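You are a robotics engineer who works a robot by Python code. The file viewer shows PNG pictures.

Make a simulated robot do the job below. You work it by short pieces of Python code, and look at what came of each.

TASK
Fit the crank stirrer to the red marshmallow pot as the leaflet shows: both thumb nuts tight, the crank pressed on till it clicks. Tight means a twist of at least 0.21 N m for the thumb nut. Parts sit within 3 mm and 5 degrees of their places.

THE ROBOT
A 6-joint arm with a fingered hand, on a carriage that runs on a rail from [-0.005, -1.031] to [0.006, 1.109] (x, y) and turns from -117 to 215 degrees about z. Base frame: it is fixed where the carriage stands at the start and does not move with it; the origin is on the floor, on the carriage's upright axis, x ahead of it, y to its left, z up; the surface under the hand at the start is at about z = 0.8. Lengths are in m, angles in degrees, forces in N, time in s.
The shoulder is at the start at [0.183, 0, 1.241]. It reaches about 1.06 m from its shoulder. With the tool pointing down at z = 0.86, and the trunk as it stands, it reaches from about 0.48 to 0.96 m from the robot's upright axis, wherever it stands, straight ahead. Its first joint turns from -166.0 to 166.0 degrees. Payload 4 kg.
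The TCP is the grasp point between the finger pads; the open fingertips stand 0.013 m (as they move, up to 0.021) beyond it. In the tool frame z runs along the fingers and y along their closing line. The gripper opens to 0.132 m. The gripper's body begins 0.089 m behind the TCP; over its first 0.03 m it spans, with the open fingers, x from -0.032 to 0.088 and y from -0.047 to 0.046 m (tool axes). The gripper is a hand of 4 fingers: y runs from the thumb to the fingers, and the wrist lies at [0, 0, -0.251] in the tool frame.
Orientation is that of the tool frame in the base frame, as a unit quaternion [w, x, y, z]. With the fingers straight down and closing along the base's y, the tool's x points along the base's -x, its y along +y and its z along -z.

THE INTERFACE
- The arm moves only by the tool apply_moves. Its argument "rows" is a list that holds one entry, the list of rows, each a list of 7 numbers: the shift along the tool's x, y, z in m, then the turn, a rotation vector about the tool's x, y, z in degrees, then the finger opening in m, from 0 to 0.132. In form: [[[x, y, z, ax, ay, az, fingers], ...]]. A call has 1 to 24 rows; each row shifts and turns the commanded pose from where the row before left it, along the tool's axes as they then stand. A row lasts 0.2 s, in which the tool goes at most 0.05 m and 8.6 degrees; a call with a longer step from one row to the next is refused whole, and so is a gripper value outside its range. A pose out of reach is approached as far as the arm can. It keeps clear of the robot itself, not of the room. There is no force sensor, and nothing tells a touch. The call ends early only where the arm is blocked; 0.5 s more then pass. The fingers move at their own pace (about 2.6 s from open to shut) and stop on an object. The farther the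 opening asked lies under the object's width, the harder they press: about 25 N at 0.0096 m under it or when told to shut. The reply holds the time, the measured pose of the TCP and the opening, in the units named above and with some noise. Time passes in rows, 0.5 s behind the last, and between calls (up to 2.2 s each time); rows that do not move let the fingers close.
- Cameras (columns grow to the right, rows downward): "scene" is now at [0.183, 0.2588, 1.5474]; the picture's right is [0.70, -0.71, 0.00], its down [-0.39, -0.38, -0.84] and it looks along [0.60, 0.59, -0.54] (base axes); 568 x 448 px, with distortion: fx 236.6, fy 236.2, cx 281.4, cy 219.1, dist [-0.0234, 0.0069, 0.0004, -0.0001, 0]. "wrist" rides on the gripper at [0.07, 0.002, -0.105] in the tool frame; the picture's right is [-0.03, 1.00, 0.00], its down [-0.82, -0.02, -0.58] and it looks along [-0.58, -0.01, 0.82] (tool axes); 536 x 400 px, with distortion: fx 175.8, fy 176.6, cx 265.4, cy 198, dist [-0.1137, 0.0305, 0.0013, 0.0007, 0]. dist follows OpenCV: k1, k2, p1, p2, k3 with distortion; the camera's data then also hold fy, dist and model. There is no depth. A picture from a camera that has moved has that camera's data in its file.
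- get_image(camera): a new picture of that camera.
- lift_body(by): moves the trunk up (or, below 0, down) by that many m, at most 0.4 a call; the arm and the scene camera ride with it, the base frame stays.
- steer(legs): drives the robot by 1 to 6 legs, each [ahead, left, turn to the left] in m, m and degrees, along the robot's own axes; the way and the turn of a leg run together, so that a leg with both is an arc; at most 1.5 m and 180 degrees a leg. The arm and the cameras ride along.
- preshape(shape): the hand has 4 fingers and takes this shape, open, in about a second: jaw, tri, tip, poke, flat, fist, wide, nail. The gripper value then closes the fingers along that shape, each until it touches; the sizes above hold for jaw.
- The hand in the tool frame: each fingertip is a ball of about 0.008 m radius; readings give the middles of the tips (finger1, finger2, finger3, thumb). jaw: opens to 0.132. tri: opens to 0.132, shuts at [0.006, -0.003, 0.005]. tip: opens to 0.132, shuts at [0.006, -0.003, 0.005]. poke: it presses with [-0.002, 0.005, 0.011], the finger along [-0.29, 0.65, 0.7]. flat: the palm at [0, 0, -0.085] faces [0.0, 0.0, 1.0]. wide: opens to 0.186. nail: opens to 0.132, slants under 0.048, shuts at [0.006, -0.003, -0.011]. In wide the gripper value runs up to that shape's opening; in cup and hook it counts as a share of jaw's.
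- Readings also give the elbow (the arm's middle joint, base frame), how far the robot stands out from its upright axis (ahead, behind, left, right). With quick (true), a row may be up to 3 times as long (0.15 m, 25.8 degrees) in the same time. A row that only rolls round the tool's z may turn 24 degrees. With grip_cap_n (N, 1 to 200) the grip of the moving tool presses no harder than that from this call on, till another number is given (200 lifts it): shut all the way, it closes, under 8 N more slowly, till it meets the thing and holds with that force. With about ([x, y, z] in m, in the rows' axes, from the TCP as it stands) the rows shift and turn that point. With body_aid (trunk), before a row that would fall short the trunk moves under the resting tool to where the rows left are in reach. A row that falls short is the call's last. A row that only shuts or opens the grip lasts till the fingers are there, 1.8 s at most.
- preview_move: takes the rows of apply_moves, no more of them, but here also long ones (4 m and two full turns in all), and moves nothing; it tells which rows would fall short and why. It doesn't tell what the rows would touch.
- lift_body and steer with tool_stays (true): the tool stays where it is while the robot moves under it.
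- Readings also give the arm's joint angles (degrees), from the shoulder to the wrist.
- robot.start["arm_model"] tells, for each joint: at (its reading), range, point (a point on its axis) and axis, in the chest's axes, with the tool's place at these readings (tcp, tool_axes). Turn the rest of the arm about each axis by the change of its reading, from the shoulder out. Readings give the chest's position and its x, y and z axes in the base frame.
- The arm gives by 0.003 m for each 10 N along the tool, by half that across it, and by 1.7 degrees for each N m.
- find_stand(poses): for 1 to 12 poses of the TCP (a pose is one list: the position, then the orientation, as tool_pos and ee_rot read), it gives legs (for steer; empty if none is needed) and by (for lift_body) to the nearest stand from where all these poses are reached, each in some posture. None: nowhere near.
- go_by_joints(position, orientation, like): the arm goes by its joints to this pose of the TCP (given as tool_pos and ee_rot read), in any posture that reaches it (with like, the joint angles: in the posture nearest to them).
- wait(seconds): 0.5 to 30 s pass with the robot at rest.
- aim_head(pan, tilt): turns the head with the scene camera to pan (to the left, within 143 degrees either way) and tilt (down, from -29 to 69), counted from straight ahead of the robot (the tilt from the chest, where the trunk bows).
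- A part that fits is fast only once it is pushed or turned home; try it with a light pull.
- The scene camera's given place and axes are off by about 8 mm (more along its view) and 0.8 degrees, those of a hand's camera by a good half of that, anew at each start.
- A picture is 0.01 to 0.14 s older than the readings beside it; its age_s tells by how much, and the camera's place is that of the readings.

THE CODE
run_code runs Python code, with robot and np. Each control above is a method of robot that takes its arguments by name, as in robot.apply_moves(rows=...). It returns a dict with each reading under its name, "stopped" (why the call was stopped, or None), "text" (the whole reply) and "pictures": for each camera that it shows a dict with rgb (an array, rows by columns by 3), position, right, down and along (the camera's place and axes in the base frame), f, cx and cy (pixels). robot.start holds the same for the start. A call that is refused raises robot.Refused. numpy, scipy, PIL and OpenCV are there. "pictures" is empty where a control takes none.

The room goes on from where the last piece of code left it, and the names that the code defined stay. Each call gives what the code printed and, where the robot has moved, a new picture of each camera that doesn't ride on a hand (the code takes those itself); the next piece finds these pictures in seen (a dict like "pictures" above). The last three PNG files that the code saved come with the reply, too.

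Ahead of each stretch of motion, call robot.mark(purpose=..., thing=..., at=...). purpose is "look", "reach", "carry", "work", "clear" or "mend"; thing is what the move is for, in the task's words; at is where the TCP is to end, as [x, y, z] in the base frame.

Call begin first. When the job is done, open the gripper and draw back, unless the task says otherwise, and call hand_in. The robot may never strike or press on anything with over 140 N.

Request:
begin()

```text
The code runs in /workdir/runs/start0.
t: 0.0
tool_pos: [0.7433, 0.0307, 1.0575]
ee_rot: [0.0, -0.001, 1.0, 0.0]
opening: 0.132
shape: jaw
fingertips: [[0.0174, 0.0734, 0.0041], [-0.0181, 0.0739, 0.0048], [-0.0187, -0.0744, 0.005], [0.0178, -0.0743, 0.0048]]
joint angles: [-3.2, 35.7, 0.0, 102.5, 0.0, 41.8, -86.8]
elbow: [0.4615, 0.017, 1.5625]
trunk travel left (down, up): [-0.555, 0.073]
robot x, y, heading: [-0.0014, 0.0011, 0.3]
stands out: [0.795, 0.3, 1.339, 1.262]
chest position: [0.1836, -0.0002, 1.2419]
chest axes: [[1.0, 0.0, 0.0], [0.0, 1.0, 0.0], [0.0, 0.0, 1.0]]
head pan, tilt: [44.6, 33.0]
at 0 s; pictures: scene
```

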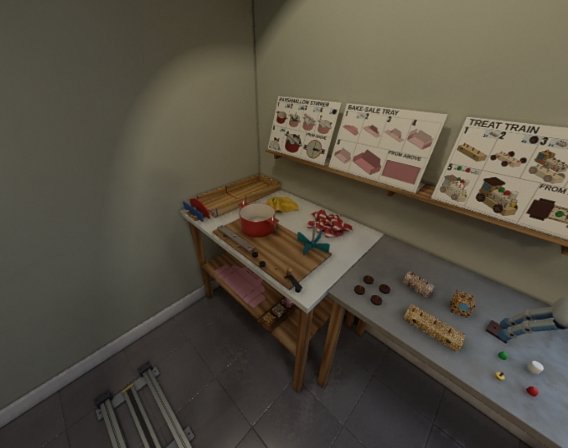

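```python
import numpy as np, cv2, json
from PIL import Image
s=robot.start
for k,v in s.items():
    if k!='pictures': print(k, v)
for k,p in s['pictures'].items():
    print(k,{a:b for a,b in p.items() if a!='rgb'})
r=robot.get_image(camera='wrist')
print(r['text'])
for k,p in r['pictures'].items():
    print(k,{a:b for a,b in p.items() if a!='rgb'})
Image.fromarray(r['pictures']['wrist']['rgb']).resize((1072,800),Image.LANCZOS).save('w.png')
im=s['pictures']['scene']['rgb']
Image.fromarray(im[80:320,160:400]).resize((1200,1200),Image.LANCZOS).save('a.png')
```

```text
stopped None
text t: 0.0
tool_pos: [0.7433, 0.0307, 1.0575]
ee_rot: [0.0, -0.001, 1.0, 0.0]
opening: 0.132
shape: jaw
fingertips: [[0.0174, 0.0734, 0.0041], [-0.0181, 0.0739, 0.0048], [-0.0187, -0.0744, 0.005], [0.0178, -0.0743, 0.0048]]
joint angles: [-3.2, 35.7, 0.0, 102.5, 0.0, 41.8, -86.8]
elbow: [0.4615, 0.017, 1.5625]
trunk travel left (down, up): [-0.555, 0.073]
robot x, y, heading: [-0.0014, 0.0011, 0.3]
stands out: [0.795, 0.3, 1.339, 1.262]
chest position: [0.1836, -0.0002, 1.2419]
chest axes: [[1.0, 0.0, 0.0], [0.0, 1.0, 0.0], [0.0, 0.0, 1.0]]
head pan, tilt: [44.6, 33.0]
t 0.0
tool_pos [0.7433, 0.0307, 1.0575]
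ee_rot [0.0, -0.001, 1.0, 0.0]
opening 0.132
shape jaw
fingertips [[0.0174, 0.0734, 0.0041], [-0.0181, 0.0739, 0.0048], [-0.0187, -0.0744, 0.005], [0.0178, -0.0743, 0.0048]]
joint angles [-3.2, 35.7, 0.0, 102.5, 0.0, 41.8, -86.8]
elbow [0.4615, 0.017, 1.5625]
trunk travel left (down, up) [-0.555, 0.073]
robot x, y, heading [-0.0014, 0.0011, 0.3]
stands out [0.795, 0.3, 1.339, 1.262]
chest position [0.1836, -0.0002, 1.2419]
chest axes [[1.0, 0.0, 0.0], [0.0, 1.0, 0.0], [0.0, 0.0, 1.0]]
head pan, tilt [44.6, 33.0]
arm_model {'at': [-3.18, 35.75, 0.0, 102.49, -0.01, 41.76, -86.83], 'range': [[-164.0, 164.0], [-84.0, 118.0], [0.0, 0.0], [2.0, 147.0], [-164.0, 164.0], [-115.0, 115.0], [-172.0, 172.0]], 'point': [[0.0, 0.0, -0.1625], [0.0, 0.0, 0.0], [0.0742, 0.0041, 0.1032], [0.2798, 0.0155, 0.3207], [0.3896, 0.0216, 0.2576], [0.5596, 0.0311, 0.0669], [0.5596, 0.031, -0.0031]], 'axis': [[0.0, 0.0, -1.0], [-0.0554, 0.9985, 0.0], [0.0, 0.0, 0.0], [-0.0554, 0.9985, 0.0], [0.665, 0.0369, -0.7459], [-0.0555, 0.9985, -0.0001], [0.0, -0.0001, -1.0]], 'slides': [False, False, False, False, False, False, False], 'tcp': [0.5596, 0.031, -0.1844], 'tool_axes': [[-1.0, -0.0001, 0.0], [-0.0001, 1.0, -0.0001], [0.0, -0.0001, -1.0]]}
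scene {'position': array([0.183 , 0.2588, 1.5474]), 'right': array([ 0.7023, -0.7119,  0.    ]), 'down': array([-0.3877, -0.3825, -0.8387]), 'along': array([ 0.597 ,  0.589 , -0.5447]), 'f': 236.6, 'cx': 281.4, 'cy': 219.1, 'fy': 236.2, 'dist': array([-0.0234,  0.0069,  0.0004, -0.0001,  0.    ]), 'model': 'radial', 'age_s': 0.088}
wrist {'position': array([0.673 , 0.0319, 1.1617]), 'right': array([ 2.480e-02,  9.997e-01, -6.000e-04]), 'down': array([ 0.817 , -0.02  ,  0.5763]), 'along': array([ 0.5761, -0.0147, -0.8172]), 'f': 175.8, 'cx': 265.4, 'cy': 198.0, 'fy': 176.6, 'dist': array([-0.1137,  0.0305,  0.0013,  0.0007,  0.    ]), 'model': 'radial', 'age_s': 0.095}
taken
wrist {'position': array([0.673 , 0.0319, 1.1617]), 'right': array([ 2.480e-02,  9.997e-01, -6.000e-04]), 'down': array([ 0.817 , -0.02  ,  0.5763]), 'along': array([ 0.5761, -0.0147, -0.8172]), 'f': 175.8, 'cx': 265.4, 'cy': 198.0, 'fy': 176.6, 'dist': array([-0.1137,  0.0305,  0.0013,  0.0007,  0.    ]), 'model': 'radial', 'age_s': 0.095}
at 0 s; pictures: w.png, a.png
```

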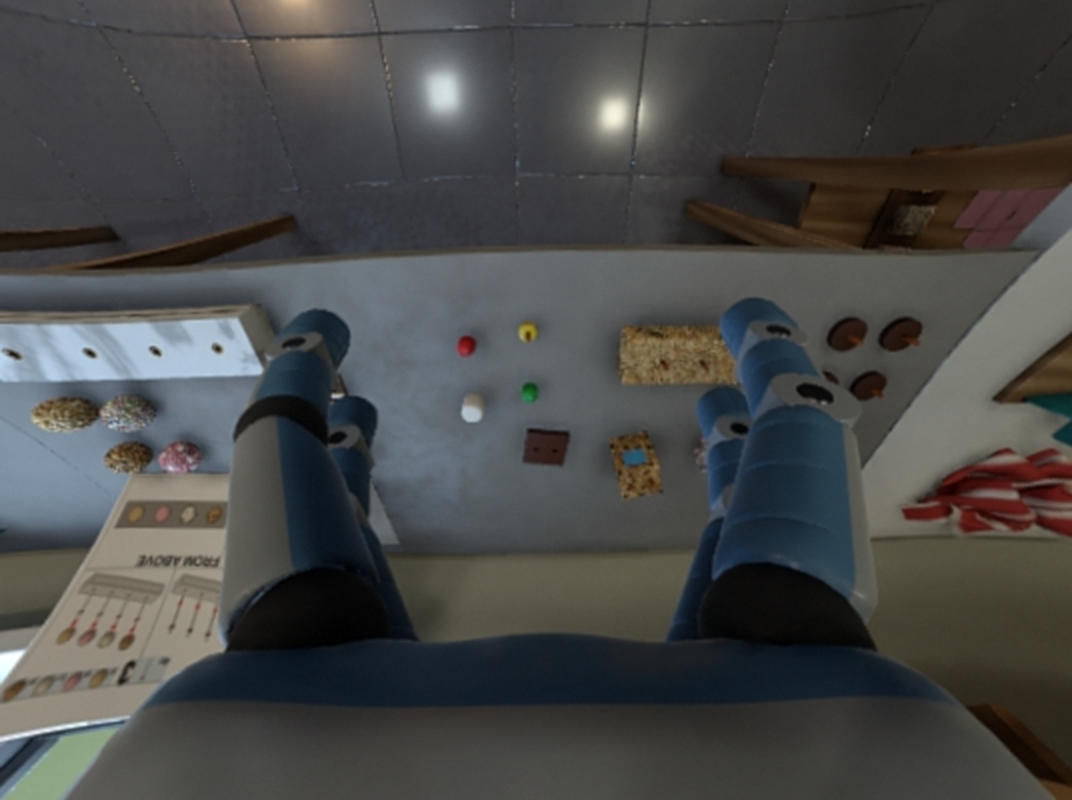

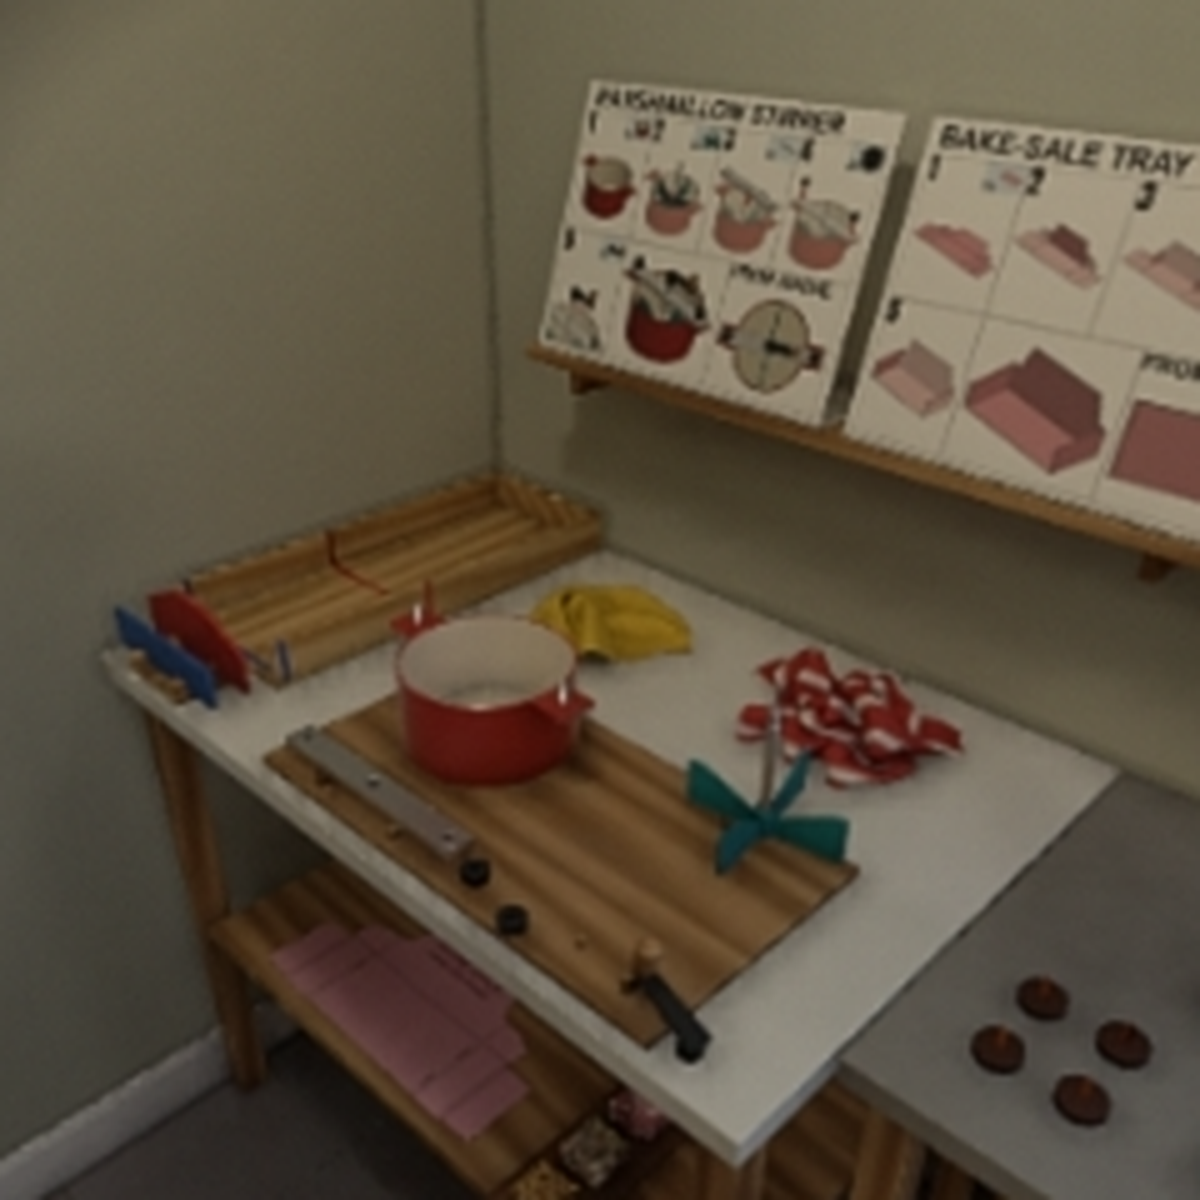

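```python
from scipy.spatial.transform import Rotation as Rot
np.set_printoptions(precision=4,suppress=True,linewidth=150)
def KD(p):
    return np.array([[p['f'],0,p['cx']],[0,p['fy'],p['cy']],[0,0,1.]]),np.array(p['dist'],float)
def Rc(p):
    M=np.array([p['right'],p['down'],p['along']],float).T
    u,_,vt=np.linalg.svd(M); return u@vt
def ray(p,u,v):
    K,D=KD(p)
    x=cv2.undistortPointsIter(np.array([[[u,v]]],float),K,D,None,None,(cv2.TERM_CRITERIA_COUNT|cv2.TERM_CRITERIA_EPS,100,1e-10))[0,0]
    d=Rc(p)@np.array([x[0],x[1],1.]); return np.array(p['position'],float),d/np.linalg.norm(d)
def onz(p,u,v,z):
    o,d=ray(p,u,v); return o+d*(z-o[2])/d[2]
def proj(p,X):
    K,D=KD(p); X=np.atleast_2d(np.array(X,float))
    Xc=(X-p['position'])@Rc(p)
    return cv2.projectPoints(Xc,np.zeros(3),np.zeros(3),K,D)[0][:,0]
def tri(obs):
    A=np.zeros((3,3));b=np.zeros(3)
    for p,u,v in obs:
        o,d=ray(p,u,v);M=np.eye(3)-np.outer(d,d);A+=M;b+=M@o
    X=np.linalg.solve(A,b)
    return X,[ (proj(p,X)[0]-[u,v]).round(2) for p,u,v in obs]
def crop(p,x0,y0,x1,y1,s,name,grid=0,pts=None,gamma=1.0):
    im=p['rgb'] if isinstance(p,dict) else p
    im=np.array(im[y0:y1,x0:x1])
    if gamma!=1: im=(255*(im/255.)**gamma).astype(np.uint8)
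    im=cv2.resize(im,None,fx=s,fy=s,interpolation=cv2.INTER_CUBIC)
    if grid:
        for x in range((x0//grid+1)*grid,x1,grid):
            X=int((x-x0+.5)*s); cv2.line(im,(X,0),(X,10),(255,255,0),1); cv2.putText(im,str(x),(X-12,22),0,0.4,(255,255,0),1)
        for y in range((y0//grid+1)*grid,y1,grid):
            Y=int((y-y0+.5)*s); cv2.line(im,(0,Y),(10,Y),(255,255,0),1); cv2.putText(im,str(y),(12,Y+4),0,0.4,(255,255,0),1)
    if pts is not None:
        for u,v in pts:
            cv2.circle(im,(int(round((u-x0+.5)*s-.5)),int(round((v-y0+.5)*s-.5))),1,(0,255,0),-1)
    Image.fromarray(im).save(name)
P0=s['pictures']['scene']
def a2p(x,y): return 160+x/5-.5,80+y/5-.5
for n,(x,y,z) in dict(pot=(490,740,.81),paddle=(765,830,.82),br=(375,785,.82),n1=(475,875,.82),n2=(512,920,.82),crank=(690,1045,.82),tc=(735,1145,.8),tl=(100,655,.8),tb=(1120,770,.8),tbl=(610,550,.8)).items():
    print(n,onz(P0,*a2p(x,y),z))
```

```text
pot [0.8406 1.0897 0.81  ]
paddle [0.9191 0.7744 0.82  ]
br [0.6977 1.1008 0.82  ]
n1 [0.681  0.9235 0.82  ]
n2 [0.6657 0.855  0.82  ]
crank [0.6708 0.652  0.82  ]
tc [0.6373 0.5775 0.8   ]
tl [0.6302 1.5834 0.8   ]
tb [1.2838 0.5812 0.8   ]
tbl [1.2815 1.3415 0.8   ]
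at 0 s; pictures: none, as the robot has not moved
```

```python
robot.mark(purpose='reach',thing='stirrer parts and red marshmallow pot',at=[0.745,0.93,1.0575])
r=robot.steer(legs=[[0,0.9,0]])
print(r['text'])
r=robot.aim_head(pan=0,tilt=33)
print(r['text'])
P1=r['pictures']['scene']
crop(P1,0,0,568,448,2,'a.png',grid=50)
W1=robot.get_image(camera='wrist')['pictures']['wrist']
crop(W1,0,0,536,400,2,'w.png',grid=50)
```

```text
t: 4.9
tool_pos: [0.7489, 0.9283, 1.0567]
ee_rot: [0.0, 0.008, 1.0, 0.0]
opening: 0.132
shape: jaw
fingertips: [[0.0174, 0.0734, 0.0041], [-0.0181, 0.0739, 0.0048], [-0.0187, -0.0744, 0.005], [0.0178, -0.0743, 0.0048]]
joint angles: [-3.2, 35.8, 0.0, 102.5, 0.0, 41.8, -86.8]
elbow: [0.4689, 0.9177, 1.5632]
trunk travel left (down, up): [-0.555, 0.073]
robot x, y, heading: [0.0041, 0.911, -0.8]
stands out: [0.795, 0.3, 0.43, 2.173]
chest position: [0.1881, 0.9073, 1.2414]
chest axes: [[0.9999, -0.0164, -0.0001], [0.0164, 0.9999, 0.0], [0.0001, 0.0, 1.0]]
head pan, tilt: [44.6, 33.0]
t: 6.4
tool_pos: [0.7488, 0.9286, 1.0568]
ee_rot: [0.0, 0.008, 1.0, 0.0]
opening: 0.132
shape: jaw
fingertips: [[0.0174, 0.0734, 0.0041], [-0.0181, 0.0739, 0.0048], [-0.0187, -0.0744, 0.005], [0.0178, -0.0743, 0.0048]]
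joint angles: [-3.2, 35.7, 0.0, 102.5, 0.0, 41.8, -86.8]
elbow: [0.4689, 0.9177, 1.5632]
trunk travel left (down, up): [-0.555, 0.073]
robot x, y, heading: [0.0042, 0.9113, -0.8]
stands out: [0.795, 0.3, 0.43, 2.173]
chest position: [0.1881, 0.9076, 1.2415]
chest axes: [[0.9999, -0.0164, 0.0], [0.0164, 0.9999, 0.0], [0.0, 0.0, 1.0]]
head pan, tilt: [0.0, 33.0]
Traceback (most recent call last):
  File "code3", line 7, in <module>
    P1=r['pictures']['scene']
       ~~~~~~~~~~~~~^^^^^^^^^
KeyError: 'scene'
at 6 s; pictures: scene
```

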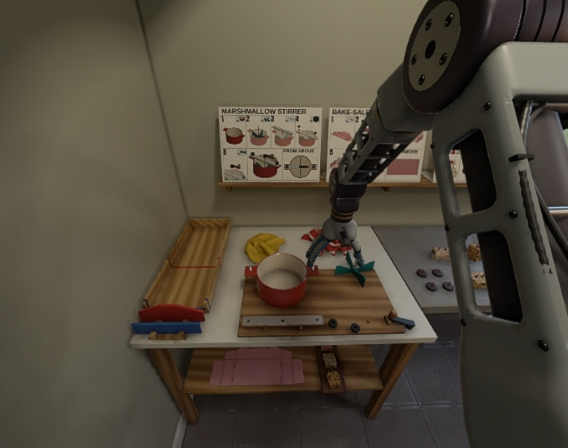

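```python
def shot(cam,n=1):
    ps=[robot.get_image(camera=cam)['pictures'][cam] for i in range(n)]
    p=dict(ps[-1])
    p['rgb']=np.mean([q['rgb'].astype(float) for q in ps],0).round().astype(np.uint8)
    for k in ['position','right','down','along']:
        p[k]=np.mean([q[k] for q in ps],0)
    return p
P1=shot('scene',8)
print({a:b for a,b in P1.items() if a!='rgb'})
crop(P1,212,100,330,190,11,'a.png')
crop(P1,230,235,430,345,7,'b.png',grid=10)
W1=shot('wrist',6)
crop(W1,0,0,536,400,2.5,'w.png',grid=50)
```

```text
{'position': array([0.2192, 1.0969, 1.5474]), 'right': array([-0.0169, -0.9999,  0.    ]), 'down': array([-0.5446,  0.0092, -0.8387]), 'along': array([ 0.8385, -0.0142, -0.5446]), 'f': 236.6, 'cx': 281.4, 'cy': 219.1, 'fy': 236.2, 'dist': array([-0.0234,  0.0069,  0.0004, -0.0001,  0.    ]), 'model': 'radial', 'age_s': 0.074}
at 6 s; pictures: a.png, b.png, w.png
```

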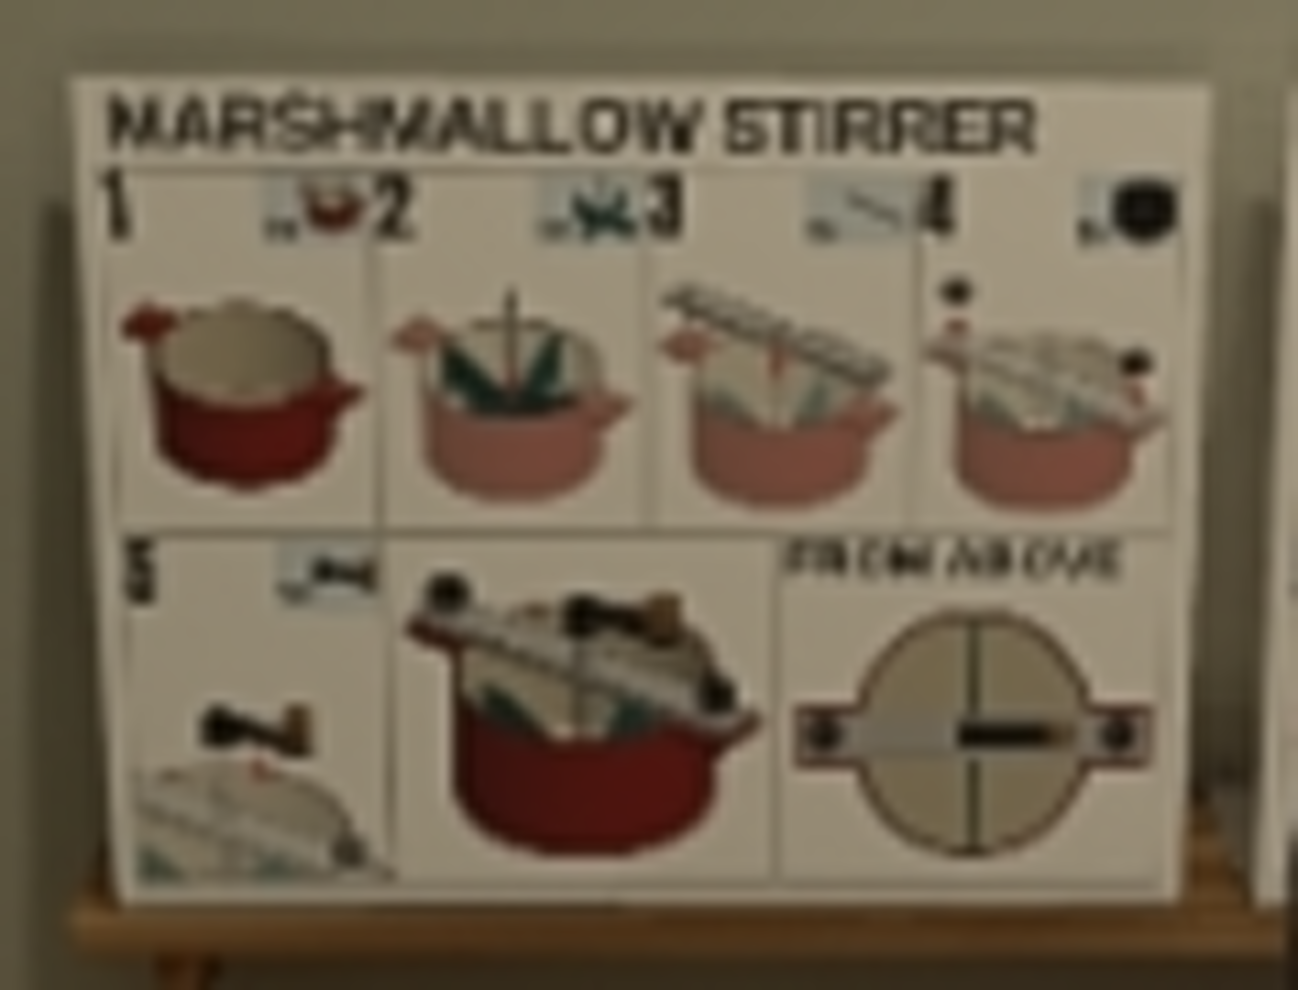

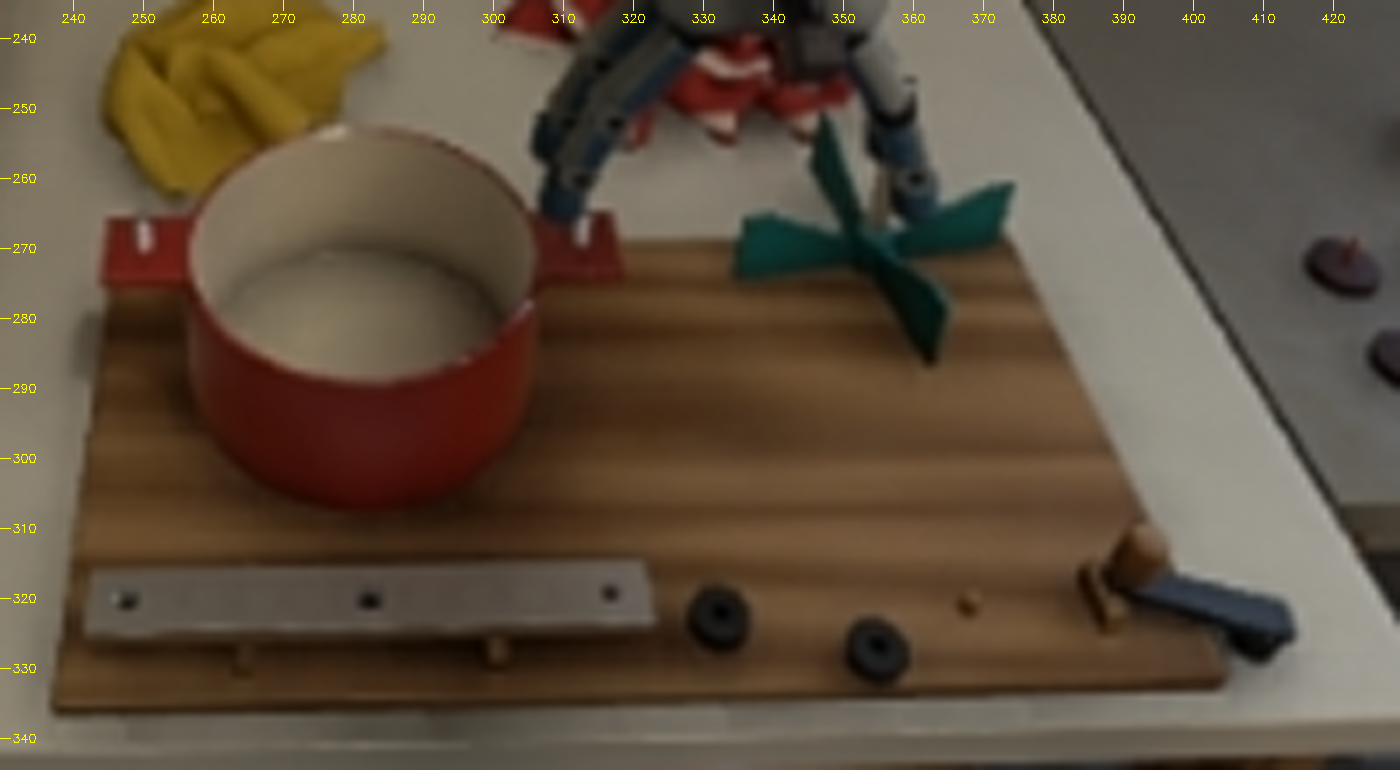

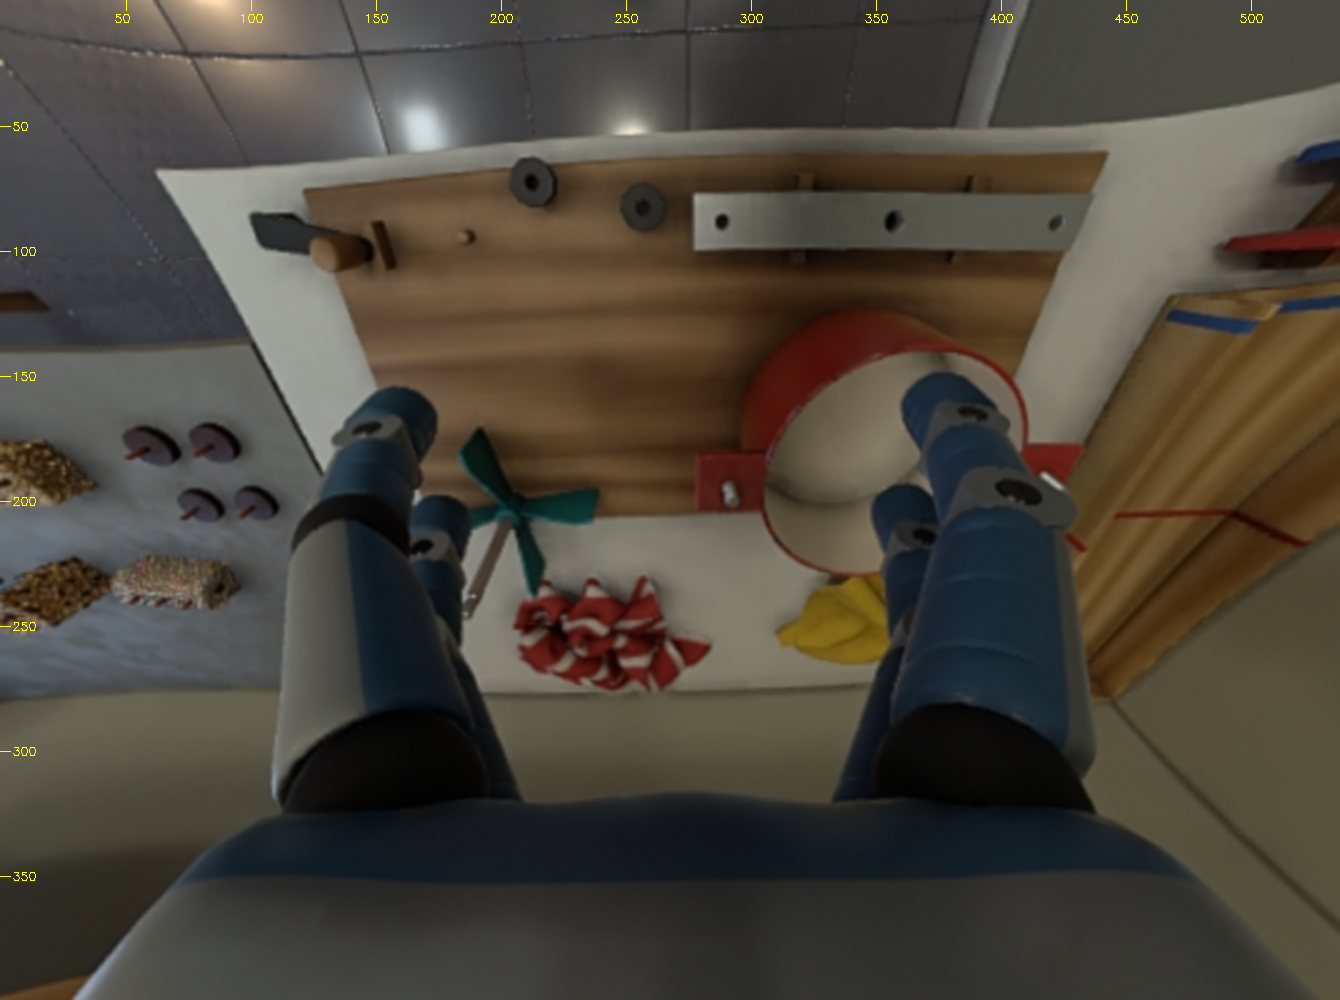

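```python
crop(W1,90,55,280,125,7,'a.png',grid=10,gamma=0.7)
crop(W1,165,160,315,260,9,'b.png',grid=10,gamma=0.7)
crop(P1,360,295,425,345,18,'c.png',grid=10,gamma=0.6)
print({a:b for a,b in W1.items() if a!='rgb'})
```

```text
{'position': array([0.6782, 0.9317, 1.1617]), 'right': array([ 0.0409,  0.9991, -0.0013]), 'down': array([ 0.8157, -0.0327,  0.5775]), 'along': array([ 0.577 , -0.0247, -0.8164]), 'f': 175.8, 'cx': 265.4, 'cy': 198.0, 'fy': 176.6, 'dist': array([-0.1137,  0.0305,  0.0013,  0.0007,  0.    ]), 'model': 'radial', 'age_s': 0.08}
at 6 s; pictures: a.png, b.png, c.png
```

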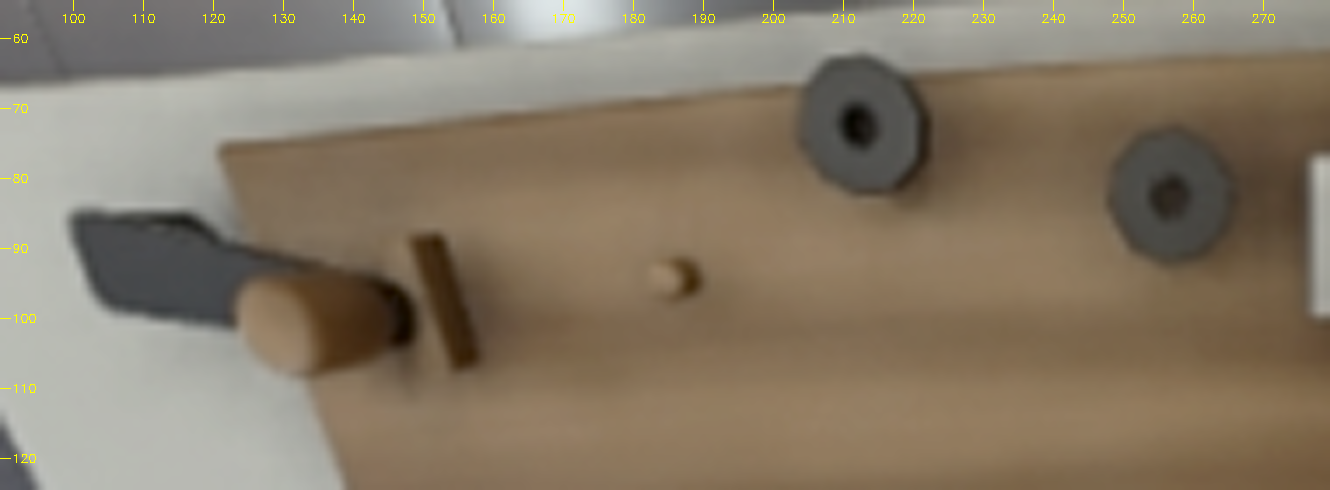

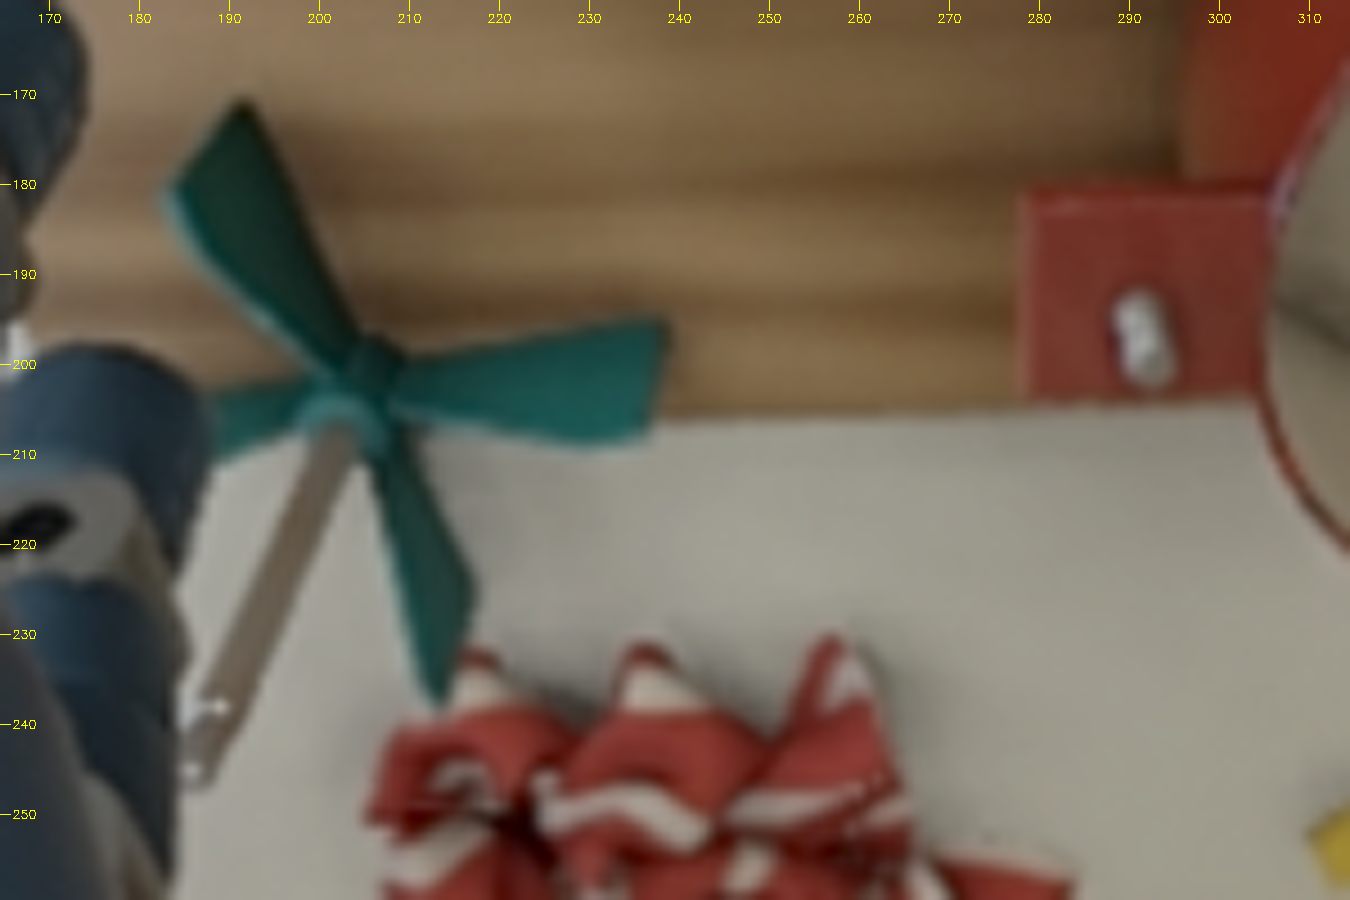

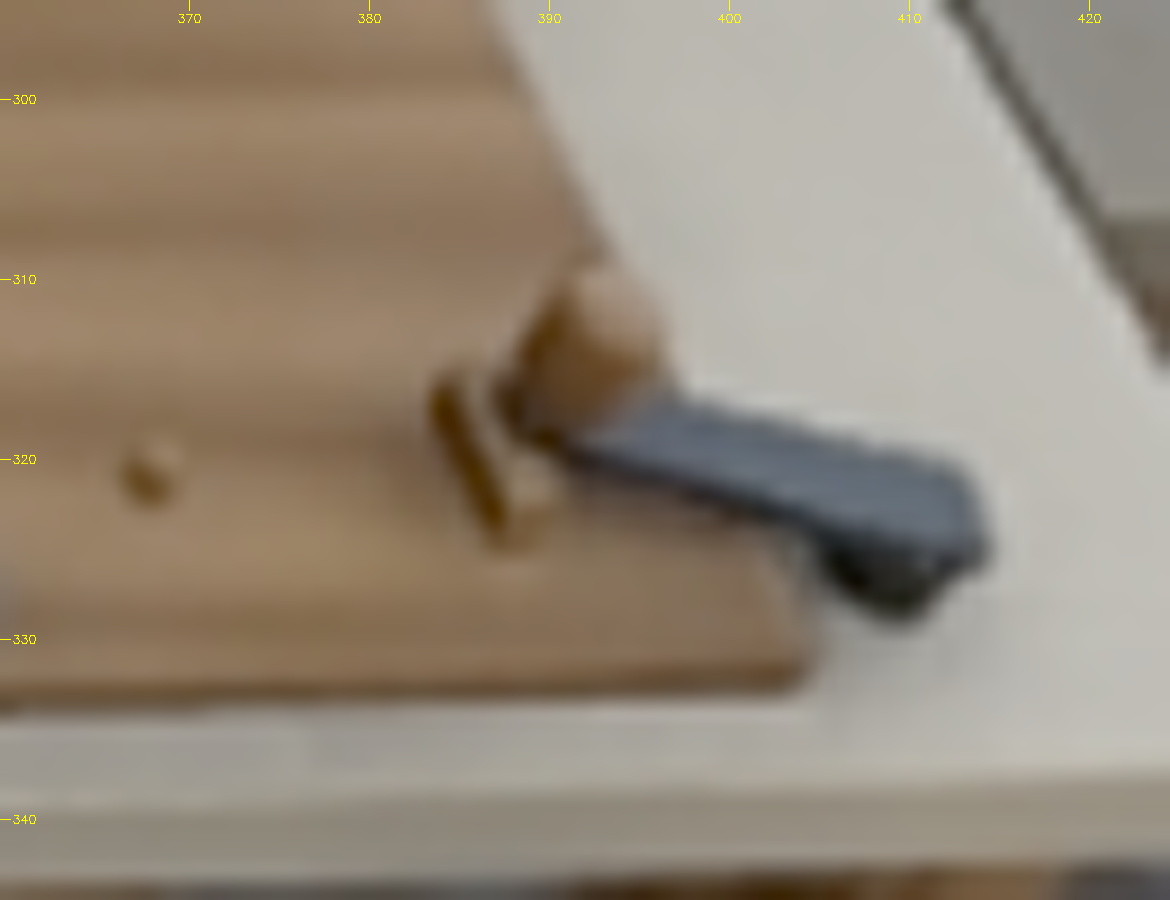

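```python
pts=dict(
peg=[(P1,368.7,320.3),(W1,184.7,94.3)],
n1=[(P1,332.3,322),(W1,256.7,82.7)],
n2=[(P1,354.8,326.8),(W1,212,72.5)],
hL=[(P1,247.7,320.3),(W1,421.7,88.5)],
hC=[(P1,282.3,320.2),(W1,356.8,88)],
hR=[(P1,316.8,319.2),(W1,288.3,88.2)],
boardFR=[(P1,404.8,331.8),(W1,120.7,75.5)],
boardFL=[(P1,237,335.5),(W1,442,60.5)],
studRtop=[(P1,312.9,266),(W1,292.5,200.5)],
studRbase=[(P1,312.5,270),(W1,290.8,193.8)],
earRF=[(P1,318.5,274),(W1,278,182.5)],
earRB=[(P1,317,264.8),(W1,278,204)],
knob=[(P1,393.7,311.7),(W1,128.7,101.5)],
blade1=[(P1,362.5,286.5),(W1,191.5,170.5)],
blade2=[(P1,334.5,274),(W1,238.5,195.5)],
shafttop=[(P0,*a2p(778,690)),(W1,186.3,245.5)],
)
for k,o in pts.items():
    X,e=tri(o);print(k,X,e)
crop(P0,225,190,345,300,11,'a.png',grid=10,gamma=0.7)
crop(W1,270,55,450,240,7,'b.png',grid=10,gamma=0.8)
crop(P1,240,245,325,310,15,'c.png',grid=10,gamma=0.7)
```

```text
peg [0.6909 0.7947 0.8323] [array([ 0.29, -0.07]), array([ 0.6 , -0.07])]
n1 [0.6826 0.919  0.8384] [array([0.59, 0.14]), array([1.18, 0.35])]
n2 [0.6636 0.8499 0.8397] [array([ 0.51, -0.03]), array([1.04, 0.07])]
hL [0.6943 1.1996 0.8343] [array([0.49, 0.74]), array([1.13, 1.25])]
hC [0.6937 1.0843 0.8347] [array([0.46, 0.44]), array([0.94, 0.81])]
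hR [0.6926 0.9692 0.8398] [array([0.54, 0.24]), array([1.06, 0.51])]
boardFR [0.6529 0.6863 0.8229] [array([ 0.19, -0.12]), array([ 0.46, -0.13])]
boardFL [0.6558 1.2326 0.8109] [array([0.43, 0.62]), array([0.99, 1.  ])]
studRtop [0.8511 0.9697 0.9286] [array([0.19, 0.29]), array([0.41, 0.63])]
studRbase [0.852  0.9695 0.9073] [array([0.2 , 0.26]), array([0.41, 0.54])]
earRF [0.8295 0.9487 0.9076] [array([0.67, 0.57]), array([1.4 , 1.21])]
earRB [0.8736 0.9483 0.9101] [array([0.58, 0.74]), array([1.19, 1.52])]
knob [0.6904 0.7222 0.8773] [array([ 0.17, -0.11]), array([ 0.42, -0.16])]
blade1 [0.8292 0.7748 0.8409] [array([ 0.43, -0.19]), array([ 0.83, -0.3 ])]
blade2 [0.9056 0.8633 0.8284] [array([0.89, 0.24]), array([1.53, 0.44])]
shafttop [0.9217 0.78   0.9684] [array([-0.84,  1.56]), array([-0.48,  4.59])]
at 6 s; pictures: a.png, b.png, c.png
```

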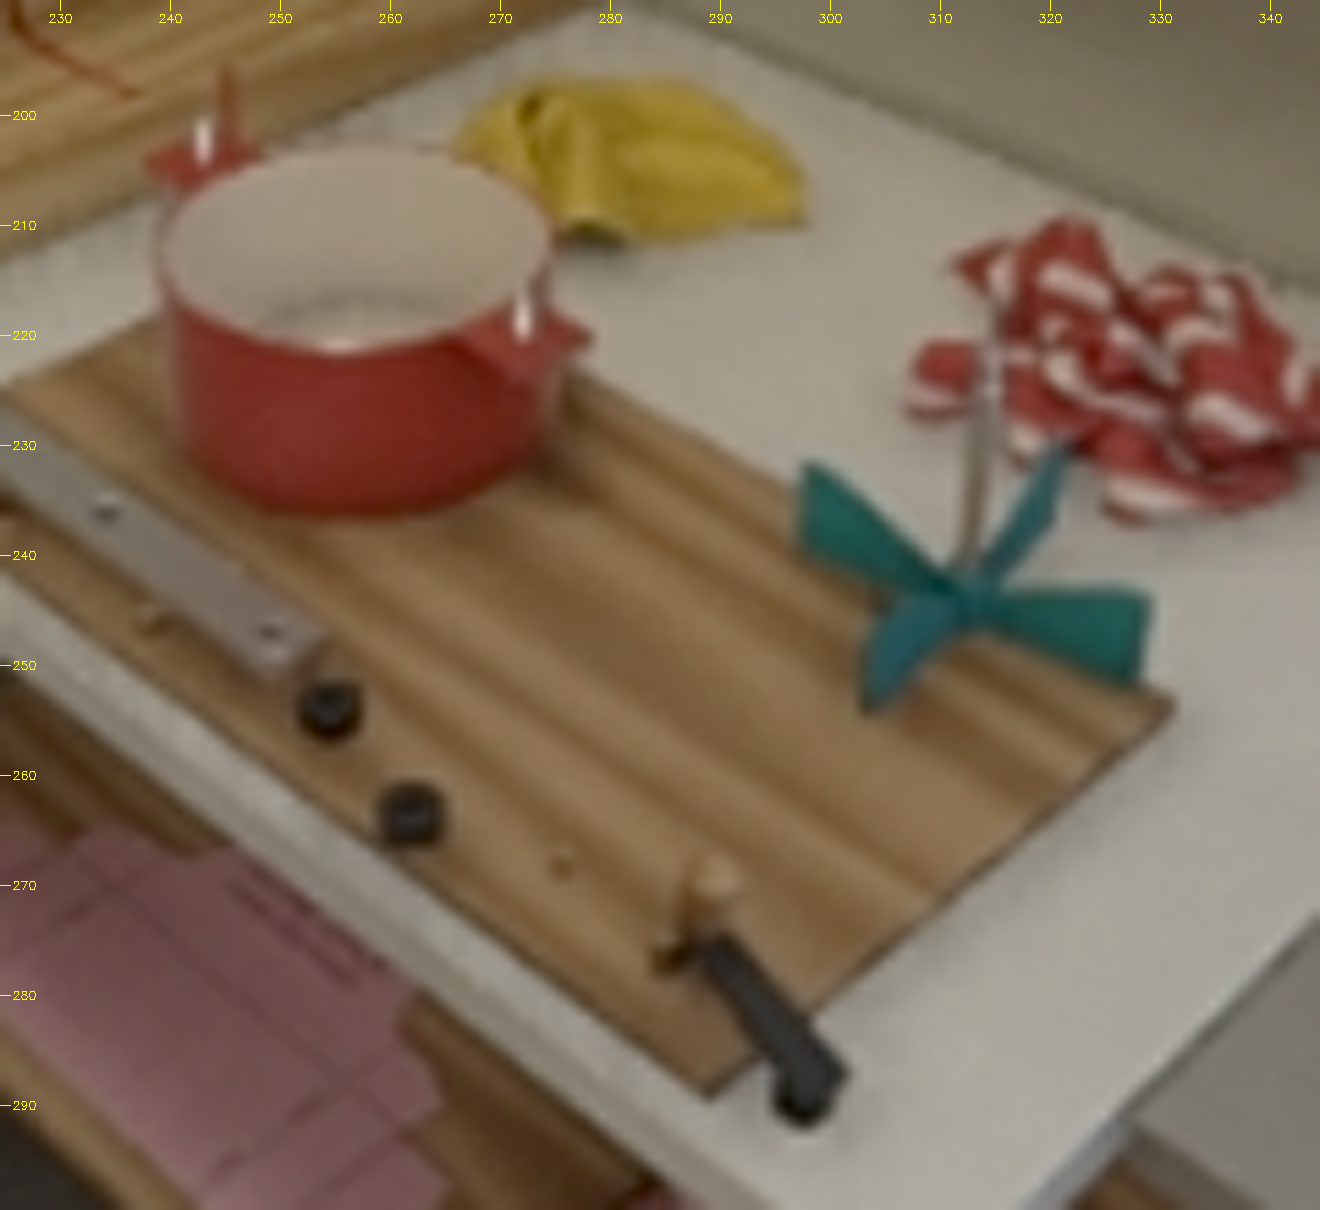

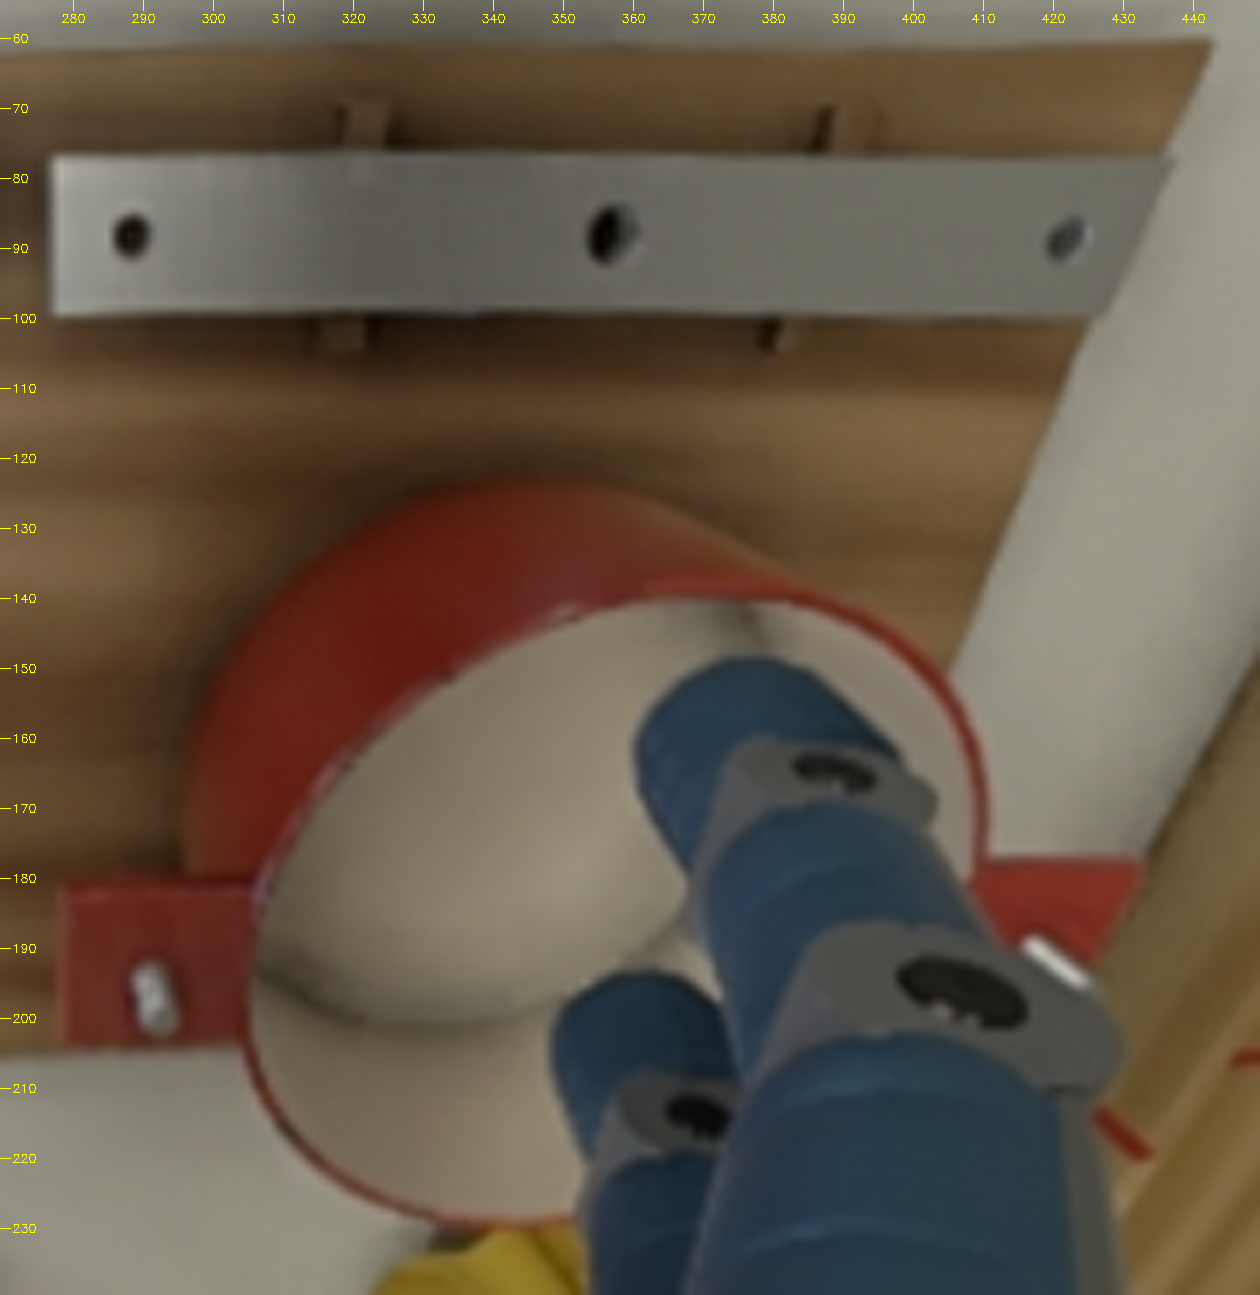

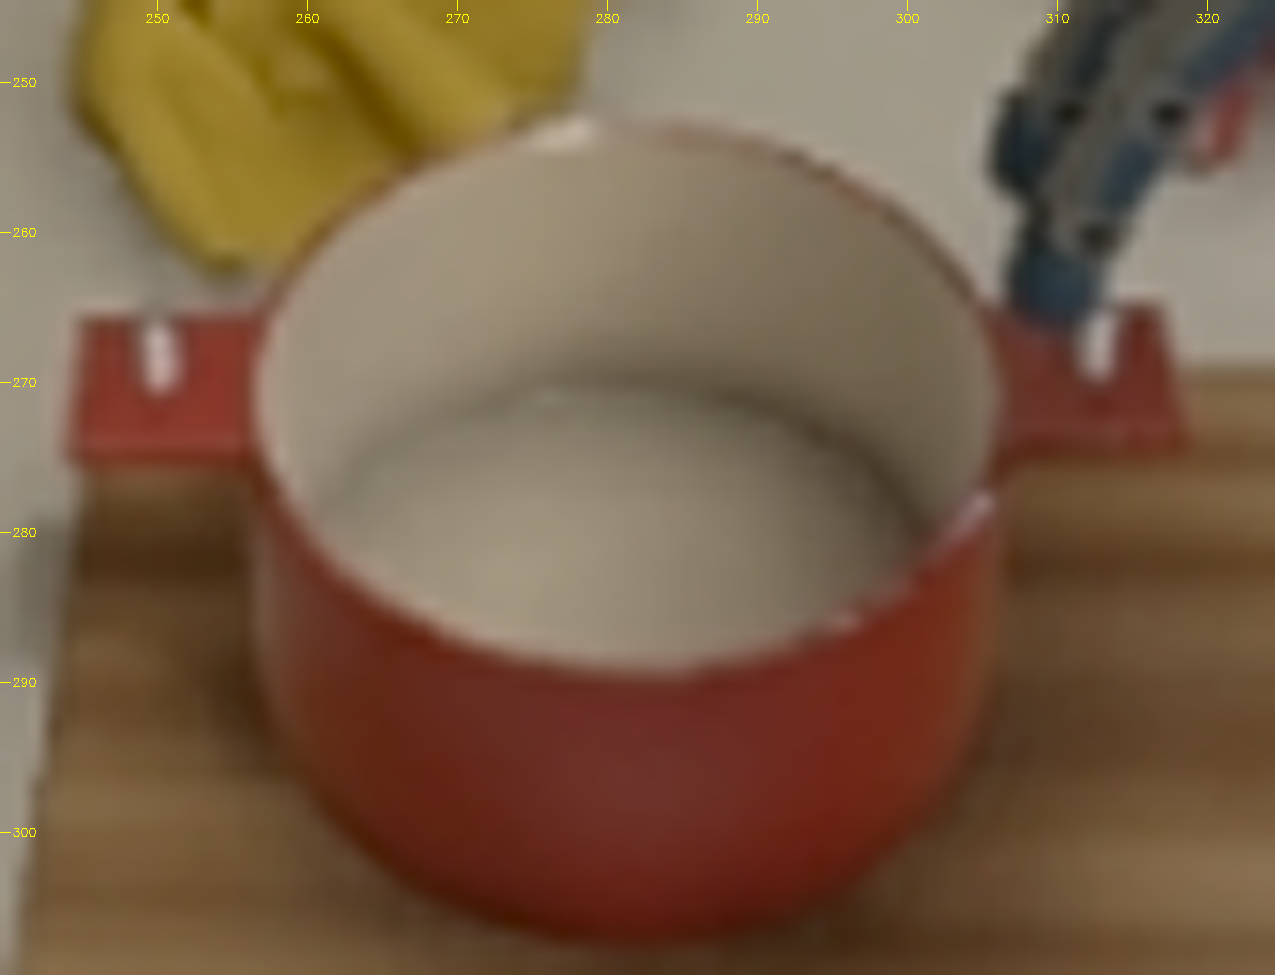

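```python
from scipy.spatial.transform import Slerp
def q2R(q): return Rot.from_quat([q[1],q[2],q[3],q[0]]).as_matrix()
def R2q(R):
    q=Rot.from_matrix(R).as_quat(); return [q[3],q[0],q[1],q[2]]
RD=np.diag([-1.,1,-1])
def Rz(a): return Rot.from_euler('z',a,degrees=True).as_matrix()
def Ry(a): return Rot.from_euler('y',a,degrees=True).as_matrix()
def Rx(a): return Rot.from_euler('x',a,degrees=True).as_matrix()
def down(yaw): return Rz(yaw)@RD
def ypr(R): return Rot.from_matrix(R@RD.T).as_euler('zyx',degrees=True)
class St: pass
S=St(); S.p=np.array([0.7488,0.9285,1.0568]); S.R=q2R([0,0.008,1,0]); S.g=0.132; S.log=[]
def show(r):
    S.last=r; S.log.append({k:v for k,v in r.items() if k not in('pictures','text')})
    Rm=q2R(r['ee_rot'])
    print('t',r['t'],'pos',r['tool_pos'],'err mm',((np.array(r['tool_pos'])-S.p)*1000).round(1),'ypr',ypr(Rm).round(2),'cmd',ypr(S.R).round(2),'open',r['opening'],'stop',r['stopped'])
    print('   j',r['joint angles'],'tips',r['fingertips'])
def mkrows(way,p=None,R=None,g=None):
    # way: list of (pos,R,g,n); n rows each
    p=S.p.copy() if p is None else p; R=S.R.copy() if R is None else R; g=S.g if g is None else g
    rows=[]
    for (p1,R1,g1,n) in way:
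        p1=p.copy() if p1 is None else np.array(p1,float); R1=R.copy() if R1 is None else R1; g1=g if g1 is None else g1
        rv=Rot.from_matrix(R.T@R1).as_rotvec()
        p0,R0=p.copy(),R.copy()
        for i in range(1,n+1):
            pn=p0+(p1-p0)*i/n; Rn=R0@Rot.from_rotvec(rv*i/n).as_matrix()
            rows.append([float(x) for x in list(R.T@(pn-p))+list(np.degrees(Rot.from_matrix(R.T@Rn).as_rotvec()))+[g1]])
            p,R=pn,Rn
        g=g1
    return rows,p,R,g
def go(way,**kw):
    rows,p,R,g=mkrows(way)
    for i in range(0,len(rows),24):
        r=robot.apply_moves(rows=[rows[i:i+24]],**kw)
        if r['stopped']: 
            print('STOPPED',r['text']); break
    S.p,S.R,S.g=p,R,g
    show(r); return r
def prev(way):
    rows,p,R,g=mkrows(way)
    print(robot.preview_move(rows=[rows])['text'])
robot.mark(purpose='reach',thing='paddle',at=[0.905,0.78,0.955])
r=robot.preshape(shape='tri'); show(r)
prev([([0.80,0.80,1.03],down(-1),0.06,1),([0.905,0.78,1.0],None,0.06,1),([0.905,0.78,0.95],None,0.06,1),([0.905,0.78,1.08],None,0.06,1),([0.852,1.085,1.08],None,0.06,1),([0.852,1.085,0.95],None,0.06,1)])
r=go([([0.80,0.80,1.03],down(-1),0.06,5)])
W2=shot('wrist',6); crop(W2,0,0,536,400,2.5,'w.png',grid=50)
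print({a:b for a,b in W2.items() if a!='rgb'})
```

```text
t 7.3 pos [0.7488, 0.9286, 1.0569] err mm [0.  0.1 0.1] ypr [-0.92  0.   -0.  ] cmd [-0.92  0.   -0.  ] open 0.132 stop None
   j [-3.2, 35.7, 0.0, 102.5, 0.0, 41.8, -86.8] tips [[0.0174, 0.0734, 0.0041], [-0.0181, 0.0739, 0.0048], [-0.0187, -0.0744, 0.005], [0.0178, -0.0743, 0.0048]]
every row is in reach
fingertips at the last pose, as now bent (base frame): [[0.835, 1.16, 0.945], [0.871, 1.159, 0.945], [0.868, 1.011, 0.945], [0.832, 1.012, 0.945]]
t 8.8 pos [0.799, 0.8015, 1.0301] err mm [-1.   1.5  0.1] ypr [-0.92 -0.    0.11] cmd [-1.  0. -0.] open 0.0706 stop None
   j [8.9, 44.3, 0.0, 90.4, 0.1, 45.3, -99.0] tips [[0.0178, 0.0403, 0.0058], [-0.0183, 0.0398, 0.0061], [-0.0181, -0.0404, 0.0061], [0.0191, -0.0442, 0.0057]]
{'position': array([0.7278, 0.8039, 1.1331]), 'right': array([0.0425, 0.9991, 0.0008]), 'down': array([ 0.8154, -0.0352,  0.5778]), 'along': array([ 0.5773, -0.0239, -0.8161]), 'f': 175.8, 'cx': 265.4, 'cy': 198.0, 'fy': 176.6, 'dist': array([-0.1137,  0.0305,  0.0013,  0.0007,  0.    ]), 'model': 'radial', 'age_s': 0.077}
at 9 s; pictures: scene, w.png
```

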